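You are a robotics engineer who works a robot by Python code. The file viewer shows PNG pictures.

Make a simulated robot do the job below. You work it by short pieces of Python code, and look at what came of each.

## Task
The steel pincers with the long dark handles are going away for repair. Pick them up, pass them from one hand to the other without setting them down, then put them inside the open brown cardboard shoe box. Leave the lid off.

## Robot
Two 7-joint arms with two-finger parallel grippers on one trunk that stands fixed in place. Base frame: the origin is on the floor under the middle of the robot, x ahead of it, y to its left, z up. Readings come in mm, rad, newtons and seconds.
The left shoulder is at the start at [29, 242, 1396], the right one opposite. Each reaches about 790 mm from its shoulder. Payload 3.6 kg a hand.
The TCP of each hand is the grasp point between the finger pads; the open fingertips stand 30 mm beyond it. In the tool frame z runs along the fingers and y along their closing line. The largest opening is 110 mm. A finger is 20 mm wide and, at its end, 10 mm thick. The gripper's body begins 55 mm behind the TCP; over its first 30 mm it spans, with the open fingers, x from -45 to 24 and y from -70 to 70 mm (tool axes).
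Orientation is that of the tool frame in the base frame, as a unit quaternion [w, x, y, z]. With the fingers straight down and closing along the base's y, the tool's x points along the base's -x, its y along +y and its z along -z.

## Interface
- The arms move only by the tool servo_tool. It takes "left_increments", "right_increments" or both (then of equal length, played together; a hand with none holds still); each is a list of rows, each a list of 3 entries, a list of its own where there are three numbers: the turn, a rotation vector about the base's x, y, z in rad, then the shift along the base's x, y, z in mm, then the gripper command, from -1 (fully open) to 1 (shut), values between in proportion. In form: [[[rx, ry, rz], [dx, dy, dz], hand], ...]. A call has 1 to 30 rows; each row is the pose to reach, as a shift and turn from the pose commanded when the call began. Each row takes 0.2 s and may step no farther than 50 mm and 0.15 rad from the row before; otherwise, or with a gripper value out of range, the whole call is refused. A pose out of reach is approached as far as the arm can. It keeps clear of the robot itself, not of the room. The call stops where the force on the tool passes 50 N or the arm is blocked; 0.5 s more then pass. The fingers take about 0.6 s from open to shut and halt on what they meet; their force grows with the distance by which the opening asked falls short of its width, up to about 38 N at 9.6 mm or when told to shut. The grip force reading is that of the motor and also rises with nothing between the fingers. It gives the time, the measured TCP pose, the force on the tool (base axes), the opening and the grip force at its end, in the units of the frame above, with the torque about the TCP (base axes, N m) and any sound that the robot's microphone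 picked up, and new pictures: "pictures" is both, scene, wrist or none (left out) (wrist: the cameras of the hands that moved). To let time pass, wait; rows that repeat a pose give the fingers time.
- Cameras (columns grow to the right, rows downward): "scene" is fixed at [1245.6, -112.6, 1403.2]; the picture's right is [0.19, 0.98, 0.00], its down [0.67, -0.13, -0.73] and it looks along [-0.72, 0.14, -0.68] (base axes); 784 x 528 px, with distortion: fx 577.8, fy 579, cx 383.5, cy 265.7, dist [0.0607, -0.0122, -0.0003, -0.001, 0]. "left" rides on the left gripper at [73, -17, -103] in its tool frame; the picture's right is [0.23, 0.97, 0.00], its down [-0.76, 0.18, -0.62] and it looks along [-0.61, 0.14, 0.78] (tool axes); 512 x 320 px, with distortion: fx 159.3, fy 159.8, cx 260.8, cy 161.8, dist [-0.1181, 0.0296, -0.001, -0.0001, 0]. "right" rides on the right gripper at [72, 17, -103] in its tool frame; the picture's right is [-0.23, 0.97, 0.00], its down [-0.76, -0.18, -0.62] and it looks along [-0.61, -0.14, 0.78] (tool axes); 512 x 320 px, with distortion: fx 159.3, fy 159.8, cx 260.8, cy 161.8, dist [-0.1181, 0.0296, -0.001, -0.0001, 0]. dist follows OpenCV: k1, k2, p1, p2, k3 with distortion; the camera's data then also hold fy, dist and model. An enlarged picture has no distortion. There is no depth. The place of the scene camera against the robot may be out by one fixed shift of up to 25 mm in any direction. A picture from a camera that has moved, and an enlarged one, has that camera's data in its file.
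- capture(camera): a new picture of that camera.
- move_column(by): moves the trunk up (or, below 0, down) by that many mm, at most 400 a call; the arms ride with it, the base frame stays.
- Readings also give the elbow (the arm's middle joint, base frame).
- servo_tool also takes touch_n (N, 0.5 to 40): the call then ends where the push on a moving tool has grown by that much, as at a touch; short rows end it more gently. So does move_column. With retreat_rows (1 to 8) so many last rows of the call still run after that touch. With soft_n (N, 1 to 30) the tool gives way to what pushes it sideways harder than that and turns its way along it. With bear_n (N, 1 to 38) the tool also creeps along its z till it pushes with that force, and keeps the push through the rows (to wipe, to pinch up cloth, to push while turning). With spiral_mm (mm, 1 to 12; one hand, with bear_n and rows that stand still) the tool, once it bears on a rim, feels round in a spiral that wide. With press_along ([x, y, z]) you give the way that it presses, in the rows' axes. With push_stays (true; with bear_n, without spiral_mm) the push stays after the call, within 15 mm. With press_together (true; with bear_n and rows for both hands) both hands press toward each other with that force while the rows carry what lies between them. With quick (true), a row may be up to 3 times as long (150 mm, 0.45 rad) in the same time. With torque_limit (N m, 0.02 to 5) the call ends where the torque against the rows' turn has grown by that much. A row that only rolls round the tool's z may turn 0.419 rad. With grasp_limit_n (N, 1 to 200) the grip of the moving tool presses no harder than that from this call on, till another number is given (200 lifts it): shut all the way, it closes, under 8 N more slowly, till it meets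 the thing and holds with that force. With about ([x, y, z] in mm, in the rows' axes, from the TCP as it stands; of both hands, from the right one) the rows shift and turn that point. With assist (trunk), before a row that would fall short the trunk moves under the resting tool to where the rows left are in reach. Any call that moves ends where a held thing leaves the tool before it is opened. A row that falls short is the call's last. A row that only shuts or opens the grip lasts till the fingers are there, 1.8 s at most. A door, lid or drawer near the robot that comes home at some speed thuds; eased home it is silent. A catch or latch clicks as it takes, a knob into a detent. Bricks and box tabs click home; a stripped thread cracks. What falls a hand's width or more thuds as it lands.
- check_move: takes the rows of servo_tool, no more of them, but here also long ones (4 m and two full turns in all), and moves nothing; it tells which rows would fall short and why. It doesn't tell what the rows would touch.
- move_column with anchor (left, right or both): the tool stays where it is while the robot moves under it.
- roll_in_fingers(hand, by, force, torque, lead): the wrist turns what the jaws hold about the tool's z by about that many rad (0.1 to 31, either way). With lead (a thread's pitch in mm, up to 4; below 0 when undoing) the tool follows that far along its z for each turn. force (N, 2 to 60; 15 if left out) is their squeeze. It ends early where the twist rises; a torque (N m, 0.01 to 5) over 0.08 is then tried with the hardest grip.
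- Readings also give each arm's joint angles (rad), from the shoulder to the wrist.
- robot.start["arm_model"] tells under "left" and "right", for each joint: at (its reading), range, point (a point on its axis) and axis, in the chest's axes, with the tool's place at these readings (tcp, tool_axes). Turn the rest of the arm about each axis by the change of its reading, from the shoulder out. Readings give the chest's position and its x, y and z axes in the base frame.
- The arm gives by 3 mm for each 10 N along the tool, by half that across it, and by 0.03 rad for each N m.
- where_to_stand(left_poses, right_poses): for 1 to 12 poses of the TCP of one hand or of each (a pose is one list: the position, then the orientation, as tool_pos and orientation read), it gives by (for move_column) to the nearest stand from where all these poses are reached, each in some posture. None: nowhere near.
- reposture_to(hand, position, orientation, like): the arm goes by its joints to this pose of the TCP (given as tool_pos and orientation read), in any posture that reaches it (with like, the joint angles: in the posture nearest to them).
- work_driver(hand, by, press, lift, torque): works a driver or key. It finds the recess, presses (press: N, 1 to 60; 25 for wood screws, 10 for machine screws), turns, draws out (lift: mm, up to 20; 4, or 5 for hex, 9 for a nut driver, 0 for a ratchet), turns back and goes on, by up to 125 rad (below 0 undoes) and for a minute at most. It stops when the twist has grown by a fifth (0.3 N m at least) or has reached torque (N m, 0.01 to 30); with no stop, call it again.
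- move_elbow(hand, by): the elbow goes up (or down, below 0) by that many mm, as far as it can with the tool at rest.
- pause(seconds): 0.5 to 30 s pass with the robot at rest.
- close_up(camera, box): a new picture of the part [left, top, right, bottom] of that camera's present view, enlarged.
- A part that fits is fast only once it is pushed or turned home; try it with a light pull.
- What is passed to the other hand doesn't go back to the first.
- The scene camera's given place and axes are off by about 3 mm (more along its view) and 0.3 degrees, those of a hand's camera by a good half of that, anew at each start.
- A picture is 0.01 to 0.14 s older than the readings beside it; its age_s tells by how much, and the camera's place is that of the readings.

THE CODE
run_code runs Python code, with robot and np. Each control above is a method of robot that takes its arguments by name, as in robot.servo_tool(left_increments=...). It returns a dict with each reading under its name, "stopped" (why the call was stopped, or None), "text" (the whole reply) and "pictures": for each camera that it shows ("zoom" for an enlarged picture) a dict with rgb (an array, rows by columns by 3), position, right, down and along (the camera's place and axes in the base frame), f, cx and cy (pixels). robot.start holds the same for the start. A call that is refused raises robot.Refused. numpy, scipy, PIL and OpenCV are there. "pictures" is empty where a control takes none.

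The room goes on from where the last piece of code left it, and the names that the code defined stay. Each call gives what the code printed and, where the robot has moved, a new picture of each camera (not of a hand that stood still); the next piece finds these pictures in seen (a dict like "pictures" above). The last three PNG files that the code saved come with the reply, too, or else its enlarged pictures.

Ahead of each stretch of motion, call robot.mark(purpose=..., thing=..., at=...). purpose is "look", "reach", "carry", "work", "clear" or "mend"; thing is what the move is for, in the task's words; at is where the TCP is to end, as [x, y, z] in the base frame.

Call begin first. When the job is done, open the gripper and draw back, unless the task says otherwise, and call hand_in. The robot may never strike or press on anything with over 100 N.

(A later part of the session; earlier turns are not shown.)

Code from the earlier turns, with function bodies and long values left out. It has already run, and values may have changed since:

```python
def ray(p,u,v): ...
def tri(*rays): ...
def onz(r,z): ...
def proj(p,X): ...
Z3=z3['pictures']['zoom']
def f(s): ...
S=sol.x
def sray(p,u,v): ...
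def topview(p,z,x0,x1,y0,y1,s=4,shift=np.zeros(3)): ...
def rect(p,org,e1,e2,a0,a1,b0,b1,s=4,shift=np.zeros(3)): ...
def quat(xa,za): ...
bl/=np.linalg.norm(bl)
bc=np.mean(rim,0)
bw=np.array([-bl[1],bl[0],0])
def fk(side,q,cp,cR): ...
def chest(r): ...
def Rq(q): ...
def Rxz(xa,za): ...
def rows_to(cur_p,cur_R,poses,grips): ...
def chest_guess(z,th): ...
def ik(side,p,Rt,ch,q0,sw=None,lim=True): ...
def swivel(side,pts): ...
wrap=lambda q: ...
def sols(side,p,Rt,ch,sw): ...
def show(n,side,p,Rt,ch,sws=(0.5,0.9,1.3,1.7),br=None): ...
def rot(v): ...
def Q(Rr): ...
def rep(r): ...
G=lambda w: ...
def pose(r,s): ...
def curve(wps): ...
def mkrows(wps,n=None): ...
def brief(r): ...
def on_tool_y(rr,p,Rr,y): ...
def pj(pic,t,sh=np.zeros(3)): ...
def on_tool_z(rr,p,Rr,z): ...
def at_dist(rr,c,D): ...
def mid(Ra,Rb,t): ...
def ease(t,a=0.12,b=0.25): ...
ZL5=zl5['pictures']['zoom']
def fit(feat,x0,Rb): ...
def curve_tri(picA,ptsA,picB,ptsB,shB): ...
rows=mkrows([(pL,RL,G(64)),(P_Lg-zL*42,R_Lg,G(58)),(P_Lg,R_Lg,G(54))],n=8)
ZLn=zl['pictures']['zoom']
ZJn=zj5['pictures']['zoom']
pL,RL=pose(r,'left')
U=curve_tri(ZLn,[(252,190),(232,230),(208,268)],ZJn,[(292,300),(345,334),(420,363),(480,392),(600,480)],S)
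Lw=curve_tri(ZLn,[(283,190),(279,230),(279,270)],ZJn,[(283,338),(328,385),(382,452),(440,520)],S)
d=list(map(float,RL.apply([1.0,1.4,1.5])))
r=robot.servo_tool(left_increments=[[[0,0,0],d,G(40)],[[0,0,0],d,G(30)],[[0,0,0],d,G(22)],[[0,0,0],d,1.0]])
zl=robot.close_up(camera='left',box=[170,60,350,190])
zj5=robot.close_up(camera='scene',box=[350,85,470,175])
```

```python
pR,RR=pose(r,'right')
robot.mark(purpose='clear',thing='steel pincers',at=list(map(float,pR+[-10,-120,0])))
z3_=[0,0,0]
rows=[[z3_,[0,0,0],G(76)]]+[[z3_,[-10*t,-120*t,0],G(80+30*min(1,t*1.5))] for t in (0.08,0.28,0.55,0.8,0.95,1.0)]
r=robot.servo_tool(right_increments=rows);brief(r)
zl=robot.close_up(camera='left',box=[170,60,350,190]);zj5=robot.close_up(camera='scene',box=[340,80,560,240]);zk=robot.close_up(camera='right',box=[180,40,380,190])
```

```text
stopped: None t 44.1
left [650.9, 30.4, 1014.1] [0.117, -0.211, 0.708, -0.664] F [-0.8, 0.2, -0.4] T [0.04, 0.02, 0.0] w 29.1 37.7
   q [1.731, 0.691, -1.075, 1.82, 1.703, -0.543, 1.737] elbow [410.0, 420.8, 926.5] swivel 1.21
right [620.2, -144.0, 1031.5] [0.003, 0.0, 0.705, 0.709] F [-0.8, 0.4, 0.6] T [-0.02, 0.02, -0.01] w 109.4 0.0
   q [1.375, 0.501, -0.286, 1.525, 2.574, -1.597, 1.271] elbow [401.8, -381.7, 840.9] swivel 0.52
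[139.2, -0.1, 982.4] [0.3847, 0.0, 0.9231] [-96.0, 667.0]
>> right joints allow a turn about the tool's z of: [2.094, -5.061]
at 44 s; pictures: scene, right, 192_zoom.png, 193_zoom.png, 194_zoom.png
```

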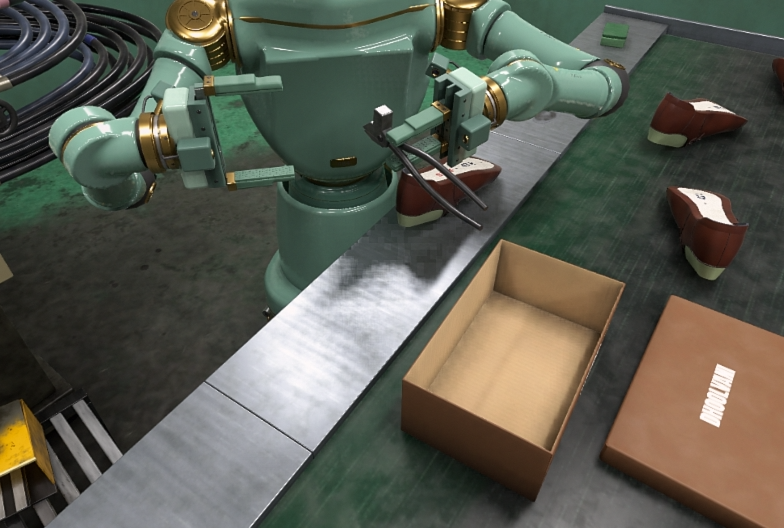

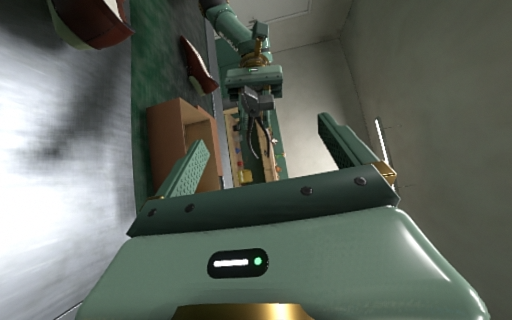

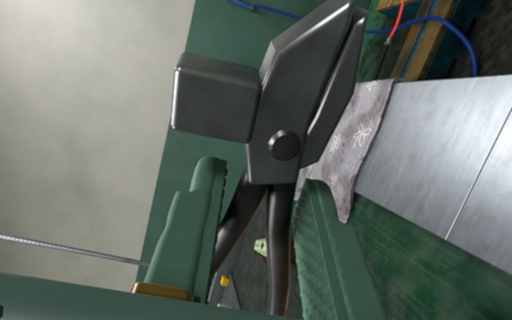

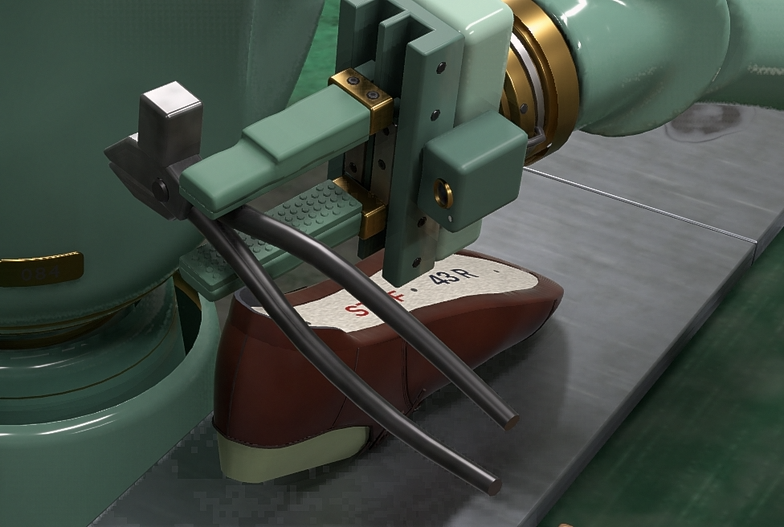

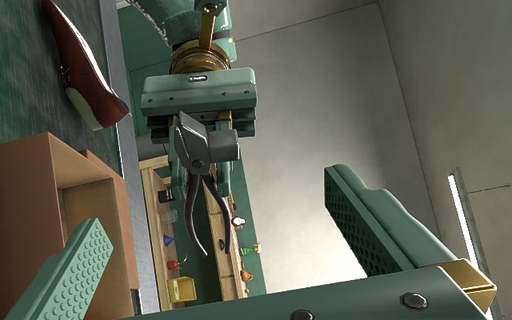

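```python
ZKn=zk['pictures']['zoom'];ZJn=zj5['pictures']['zoom'];ZLn=zl['pictures']['zoom'];ZL_ref=ZLn
pL,RL=pose(r,'left')
for n,a,b in [('lower tip',(206,255),(494,487)),('upper tip',(227,252),(511,422)),('pivot top',(197,165),(160,191)),('jaw tip',(181,112),(105,151)),('ham',(237,158),(167,117))]:
    X,e=tri(ray(ZKn,*a),sray(ZJn,*b));print(n,X,RL.inv().apply(X-pL),e[0])
R_pl=Rxz(-bl,[0,0,-1])
P_over=bc+bl*-85+bw*-8;P_over[2]=945
print(P_over)
rows=mkrows([(pL,RL,1),(P_over,R_pl,1)]);print(len(rows))
q=np.array(r['left_joint angles']);ch=chest(r)
for w in rows[1::2]:
    P=pL+w[1];Rm=rot(w[0])*RL
    q,e,pts=ik('left',P,Rm,ch,q,None,lim=False)
    print(P.round(),'tip',(P+Rm.apply([-146,0,18])).round(),'jaw',(P+Rm.apply([70,0,18])).round(),q[4:],pts[3].round(),'%.2f %.1f'%(swivel('left',pts),e))
print(robot.check_move(left_increments=rows)['text'])
```

```text
lower tip [791.46  79.02 983.21] [-149.81   11.84   22.17] 0.60559360975143
upper tip [ 793.75   80.49 1011.69] [-149.25  -16.61   19.28] 0.32808368770411944
pivot top [ 637.46   -6.25 1014.77] [28.59  0.18 26.59] 0.14106334454228459
jaw tip [ 595.51  -19.97 1012.85] [71.67  7.69 20.28] 2.6662360732084363
ham [ 640.09   -3.98 1046.89] [ 28.91 -31.9   22.81] 0.1434285128668942
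[725.66 209.14 945.  ]
21
[ 654.   39. 1011.] tip [794.  83. 998.] jaw [ 598.   -7. 1013.] [ 1.89 -0.67  1.57] [411. 419. 928.] 1.17 0.0
[ 663.   59. 1003.] tip [ 807.   88. 1001.] jaw [602.  21. 996.] [ 2.16 -0.98  1.35] [417. 413. 937.] 1.13 0.0
[672.  80. 995.] tip [ 818.   90. 1002.] jaw [607.  52. 980.] [ 2.33 -1.28  1.23] [425. 404. 955.] 1.12 0.0
[680. 101. 987.] tip [827.  91. 999.] jaw [613.  84. 965.] [ 2.45 -1.56  1.14] [434. 389. 977.] 1.14 0.0
[689. 122. 979.] tip [832.  92. 993.] jaw [622. 118. 953.] [ 2.53 -1.82  1.06] [442. 370. 999.] 1.17 0.0
[698. 143. 971.] tip [836.  93. 983.] jaw [632. 152. 943.] [ 2.58 -2.05  0.98] [ 449.  347. 1019.] 1.21 0.0
[707. 163. 963.] tip [837.  96. 969.] jaw [643. 186. 935.] [ 2.58 -2.24  0.88] [ 454.  323. 1034.] 1.26 0.0
[715. 184. 955.] tip [836. 101. 951.] jaw [657. 219. 930.] [ 2.53 -2.37  0.75] [ 458.  299. 1044.] 1.30 0.0
[722. 200. 948.] tip [835. 107. 936.] jaw [667. 243. 928.] [ 2.44 -2.43  0.64] [ 459.  286. 1046.] 1.33 0.0
[725. 208. 945.] tip [834. 110. 928.] jaw [673. 255. 927.] [ 2.39 -2.44  0.58] [ 460.  282. 1046.] 1.35 0.0
every row is in reach
at 44 s; pictures: scene
```

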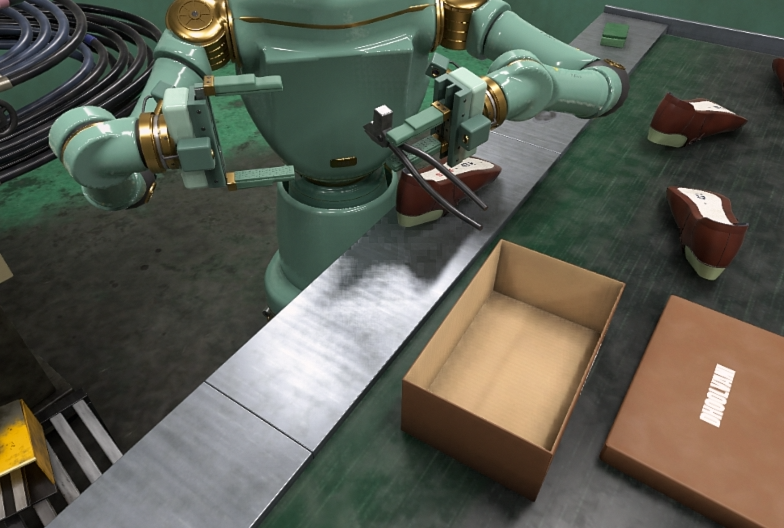

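```python
robot.mark(purpose='carry',thing='steel pincers',at=list(map(float,P_over)))
r=robot.servo_tool(left_increments=rows);brief(r)
zl=robot.close_up(camera='left',box=[170,60,350,190]);zj5=robot.close_up(camera='scene',box=[440,120,660,300])
```

```text
stopped: None t 49.1
left [723.9, 208.1, 946.1] [-0.001, 0.359, 0.933, -0.001] F [-0.2, 0.4, 0.5] T [0.05, 0.01, -0.02] w 29.2 37.4
   q [2.171, 0.227, -1.328, 0.609, 2.396, -2.447, 0.595] elbow [457.9, 285.0, 1044.8] swivel 1.35
right [620.3, -143.6, 1031.5] [0.003, 0.0, 0.705, 0.709] F [0.0, -0.8, -1.1] T [0.01, -0.03, 0.0] w 109.4 0.2
   q [1.375, 0.501, -0.286, 1.525, 2.574, -1.597, 1.271] elbow [401.8, -381.7, 840.9] swivel 0.52
[139.3, -0.1, 982.3] [0.3847, 0.0, 0.923] [-96.0, 667.0]
>> left joints allow a turn about the tool's z of: [3.84, -2.618]
at 49 s; pictures: scene, left, 199_zoom.png, 200_zoom.png
```

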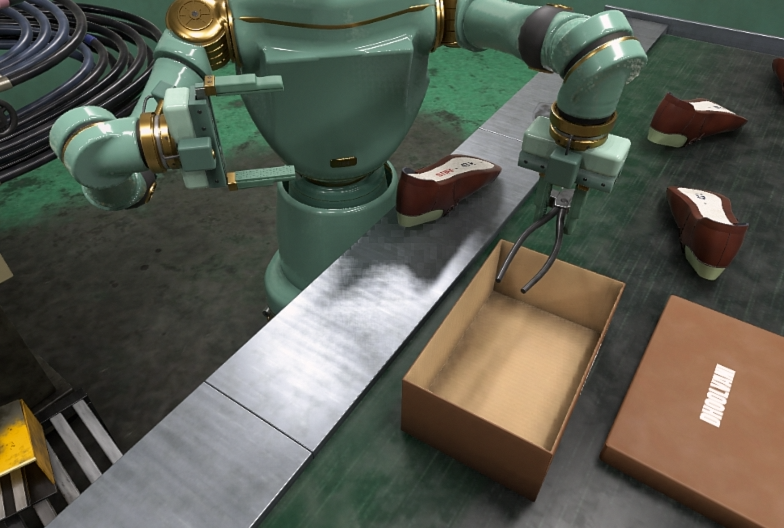

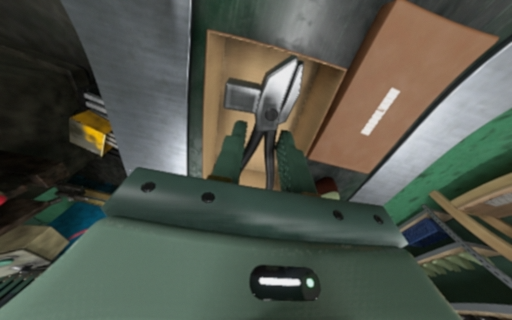

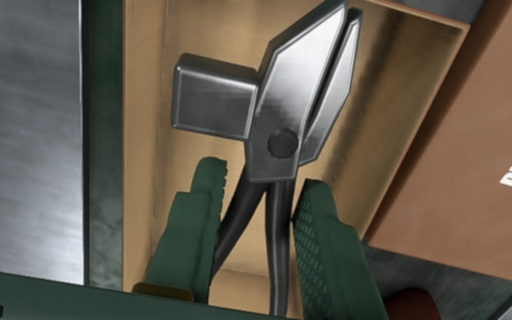

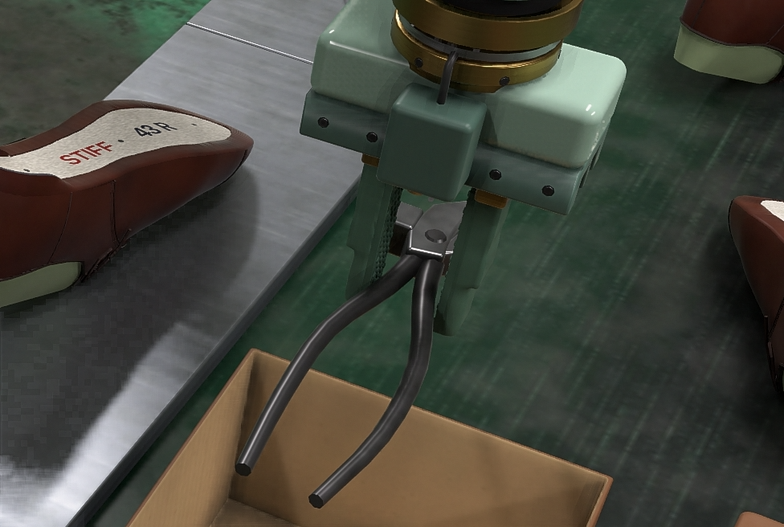

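```python
def on_tool_x(rr,p,Rr,x):
    o,d=rr;n=Rr.apply([1,0,0]);X=o+d*((p+n*x-o)@n)/(d@n);return Rr.inv().apply(X-p)
ZJn=zj5['pictures']['zoom'];pL,RL=pose(r,'left')
print(on_tool_x(sray(ZJn,243,469),pL,RL,-149.5),on_tool_x(sray(ZJn,316,501),pL,RL,-149.5))
LC=seen['left']
print('box corners',tri(ray(LC,207,30),sray(Z3,361,37)),tri(ray(LC,347,69),sray(Z3,584,116)))
robot.mark(purpose='carry',thing='steel pincers',at=[724,208,851])
r=robot.move_column(by=-95);brief(r)
zl=robot.close_up(camera='left',box=[170,60,350,190]);zj5=robot.close_up(camera='scene',box=[420,140,660,380])
```

```text
[-149.5   -16.65   16.74] [-149.5    13.55   18.36]
box corners (array([614.27, 190.85, 799.21]), [np.float64(1.723994303553872), np.float64(1.7239943035538645)]) (array([742.75, 333.53, 801.66]), [np.float64(1.857921002792834), np.float64(1.8579210027929203)])
stopped: None t 50.8
left [722.6, 207.4, 852.8] [0.0, 0.36, 0.933, 0.001] F [0.6, 0.0, 0.2] T [0.05, 0.0, 0.02] w 29.2 36.9
   q [2.382, 0.445, -1.496, 1.066, 2.574, -2.358, 0.792] elbow [484.5, 349.0, 955.5] swivel 1.52
right [619.1, -144.9, 936.9] [0.002, 0.0, 0.705, 0.709] F [-0.6, -0.3, -0.6] T [0.03, 0.02, 0.0] w 109.4 0.0
   q [1.473, 0.698, -0.394, 1.752, 2.644, -1.356, 1.197] elbow [415.4, -433.1, 752.6] swivel 0.73
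[184.7, 0.6, 887.3] [0.5151, 0.0, 0.8572] [-1.0, 762.0]
at 51 s; pictures: scene, right, left, 203_zoom.png, 204_zoom.png
```

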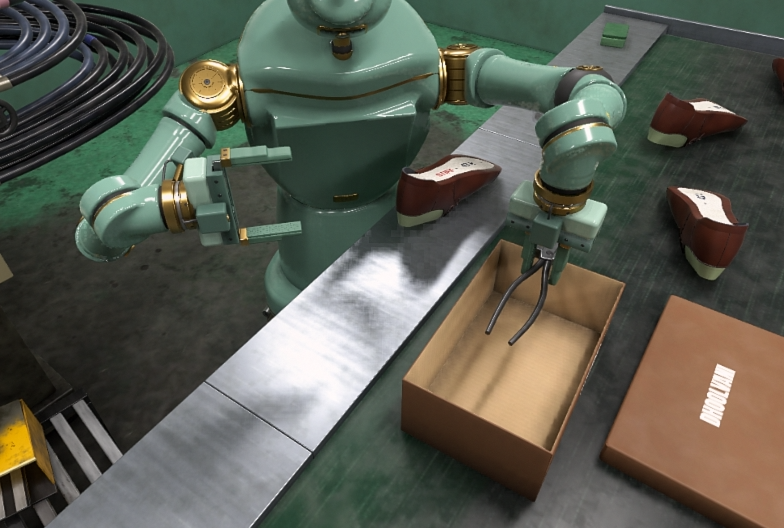

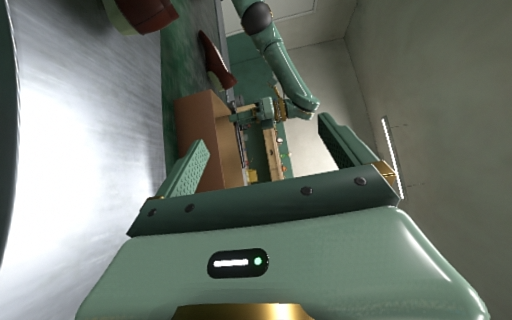

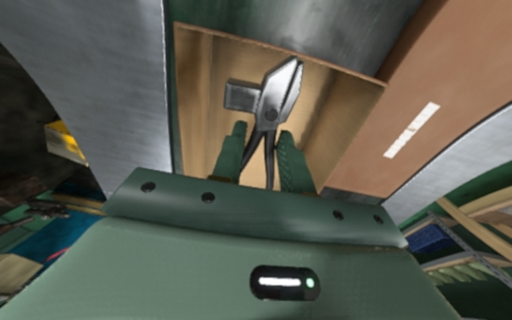

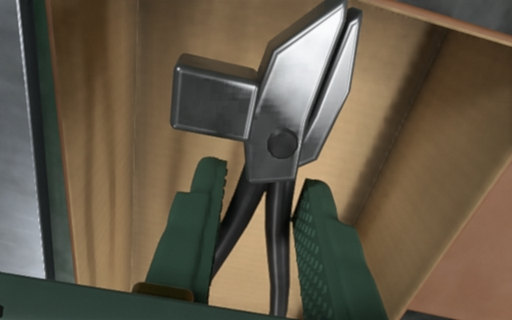

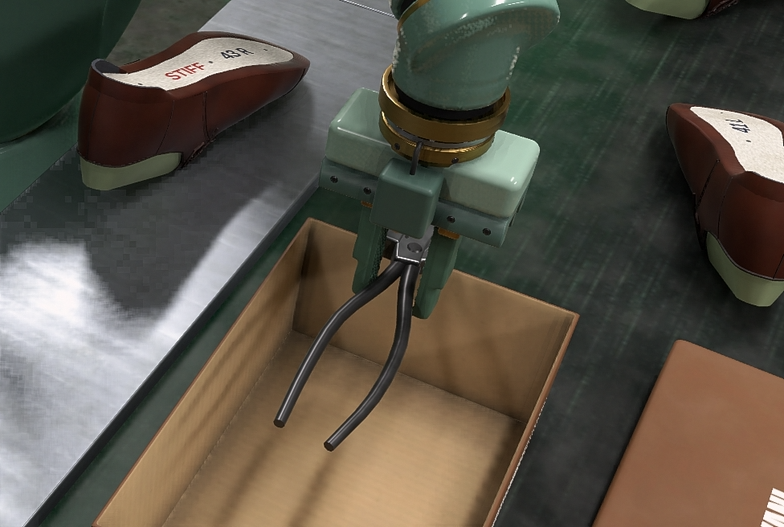

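```python
pL,RL=pose(r,'left')
def inbox(s,z,w=0):
    p=bc+bl*s+bw*w;p[2]=z;return p
P_put=inbox(-42,718)
rows=mkrows([(pL,RL,1),(inbox(-52,822,-2),R_pl,1),(inbox(-42,728),R_pl,1)],n=9)
for w in rows:
    P=pL+w[1];print(P.round(),((P-bc)@bl).round(),((P-bc)@bw).round())
c=robot.check_move(left_increments=rows)['text'];print(c)
if 'every row' in c:
    robot.mark(purpose='carry',thing='steel pincers',at=list(map(float,P_put)))
    r=robot.servo_tool(left_increments=rows);brief(r)
    if r['stopped'] is None:
        r=robot.servo_tool(left_increments=[[[0,0,0],[0,0,-dz],1] for dz in (4,7,9,11,13,15)],touch_n=3);brief(r)
    zl=robot.close_up(camera='left',box=[170,60,350,190]);zj5=robot.close_up(camera='scene',box=[420,200,660,440])
```

```text
[730. 203. 848.] -78.0 -9.0
[746. 196. 836.] -61.0 -4.0
[754. 191. 822.] -52.0 -2.0
[757. 190. 806.] -48.0 -1.0
[760. 188. 788.] -46.0 -1.0
[762. 187. 769.] -44.0 -0.0
[763. 186. 748.] -42.0 -0.0
[763. 186. 733.] -42.0 -0.0
[763. 186. 728.] -42.0 0.0
every row is in reach
stopped: None t 53.3
left [763.6, 186.8, 726.8] [-0.001, 0.36, 0.933, 0.001] F [0.5, 0.3, 0.1] T [0.0, 0.01, 0.01] w 29.0 36.8
   q [2.119, 0.337, -1.424, 0.92, 2.196, -2.093, 0.555] elbow [505.7, 319.5, 883.3] swivel 1.44
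right [619.1, -144.6, 933.8] [-0.001, 0.0, 0.707, 0.708] F [0.8, -1.1, 0.4] T [-0.01, 0.0, -0.02] w 109.4 0.1
   q [1.475, 0.698, -0.396, 1.749, 2.646, -1.361, 1.197] elbow [413.5, -432.5, 753.4] swivel 0.73
[185.9, 0.2, 888.2] [0.5158, 0.0, 0.8567] [-1.0, 762.0]
>> left joints allow a turn about the tool's z of: [3.84, -2.793]
stopped: stopped in row 4 (left hand): the force on the tool changed by as much as was asked; the commanded pose now lies on the row's line, as far along as the tool got t 54.6
left [763.8, 186.0, 721.2] [0.0, 0.36, 0.933, 0.0] F [-0.7, 0.4, 0.0] T [0.04, 0.01, -0.03] w 29.0 37.2
   q [2.11, 0.335, -1.421, 0.915, 2.185, -2.084, 0.548] elbow [507.8, 318.2, 882.2] swivel 1.43
right [618.6, -144.7, 933.9] [-0.001, 0.0, 0.707, 0.708] F [0.2, -0.8, 0.0] T [-0.03, 0.0, -0.02] w 109.4 0.0
   q [1.475, 0.698, -0.396, 1.749, 2.646, -1.361, 1.197] elbow [413.5, -432.5, 753.4] swivel 0.73
[185.5, 0.2, 888.3] [0.5154, 0.0, 0.857] [-1.0, 762.0]
>> left joints allow a turn about the tool's z of: [3.84, -2.793]
>> stopped in row 4 (left hand): the force on the tool changed by as much as was asked; the commanded pose now lies on the row's line, as far along as the tool got
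at 55 s; pictures: scene, left, 209_zoom.png, 210_zoom.png
```

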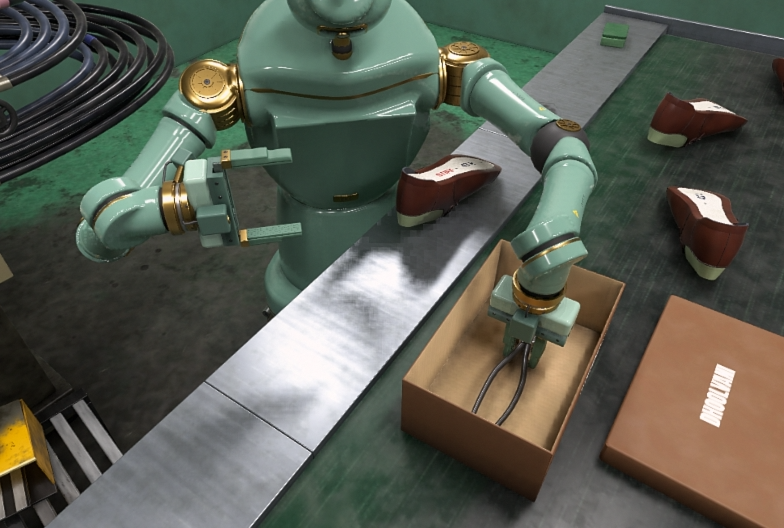

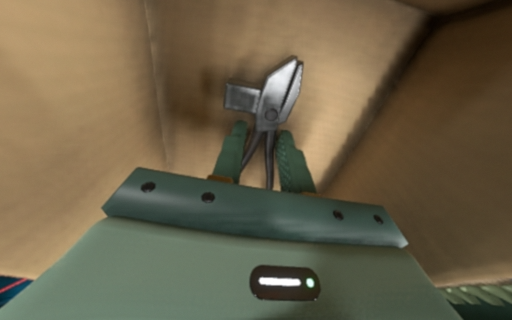

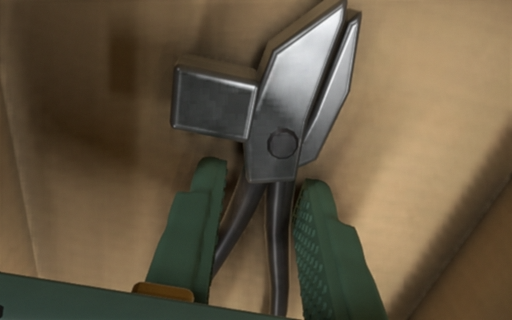

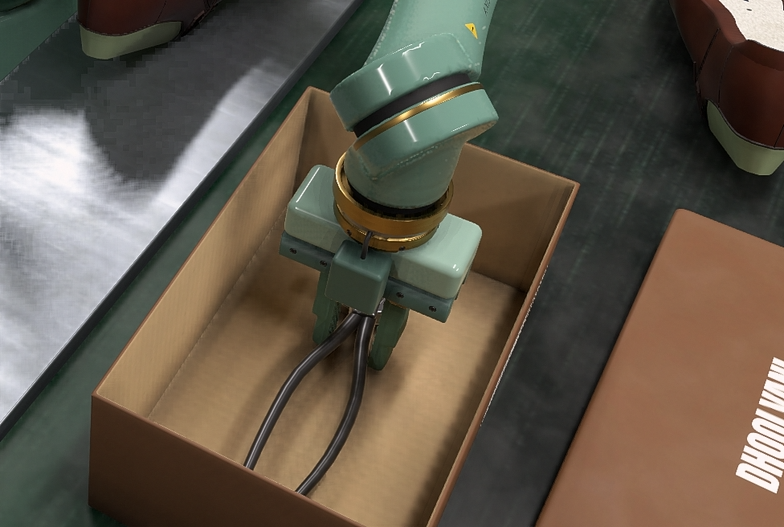

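```python
pL,RL=pose(r,'left')
P_out=inbox(-95,895,-5)
robot.mark(purpose='clear',thing='steel pincers',at=list(map(float,P_out)))
up=mkrows([(pL,RL,G(58)),(inbox(-46,790),R_pl,G(62)),(inbox(-62,850),R_pl,G(75)),(P_out,R_pl,-1)],n=9)
rows=[[[0,0,0],[0,0,-0.7],G(36)],[[0,0,0],[0,0,-0.7],G(56)]]+up
c=robot.check_move(left_increments=rows)['text'];print(c)
if 'every row' in c:
    r=robot.servo_tool(left_increments=rows);brief(r)
    zj5=robot.close_up(camera='scene',box=[380,220,660,510])
    zl=robot.close_up(camera='left',box=[130,20,400,200])
```

```text
every row is in reach
stopped: None t 58.0
left [721.1, 216.7, 894.7] [0.002, 0.363, 0.932, 0.0] F [-0.6, 0.6, 0.0] T [0.01, -0.02, -0.01] w 110.1 0.0
   q [2.464, 0.422, -1.506, 0.977, 2.697, -2.48, 0.817] elbow [479.3, 341.1, 982.3] swivel 1.53
right [618.8, -144.7, 933.9] [-0.001, 0.0, 0.707, 0.708] F [-0.4, -0.4, 0.0] T [0.02, 0.02, 0.01] w 109.4 0.0
   q [1.475, 0.698, -0.396, 1.749, 2.646, -1.361, 1.197] elbow [413.5, -432.5, 753.4] swivel 0.73
[185.7, 0.2, 888.2] [0.5155, 0.0, 0.8569] [-1.0, 762.0]
>> left joints allow a turn about the tool's z of: [4.014, -2.443]
at 58 s; pictures: scene, left, 214_zoom.png, 215_zoom.png
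```

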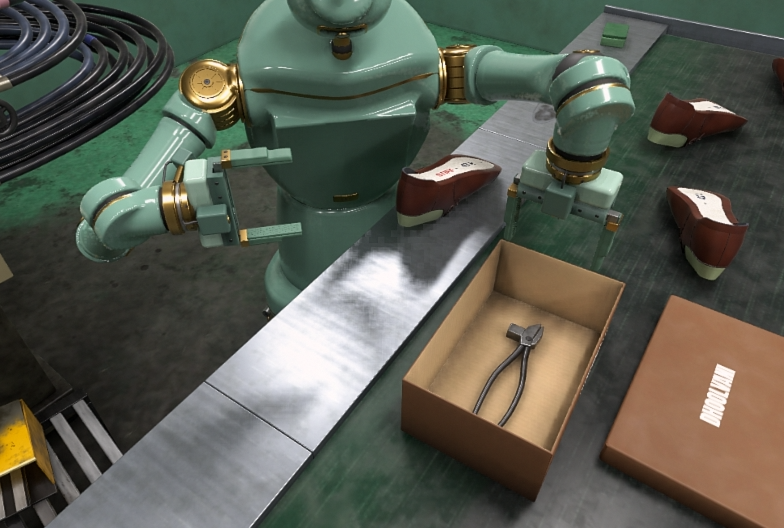

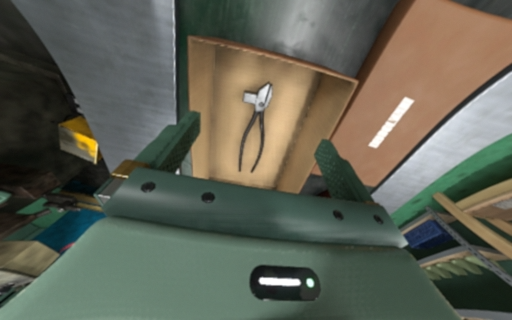

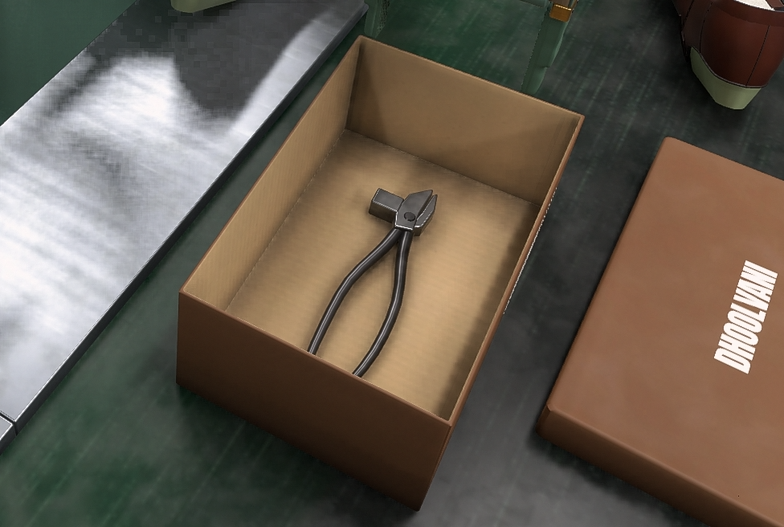

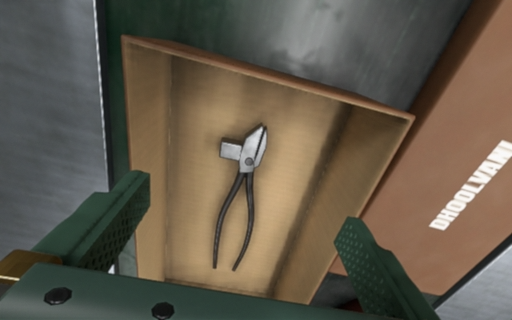

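Request:
hand_in()

```text
Handed in.
```

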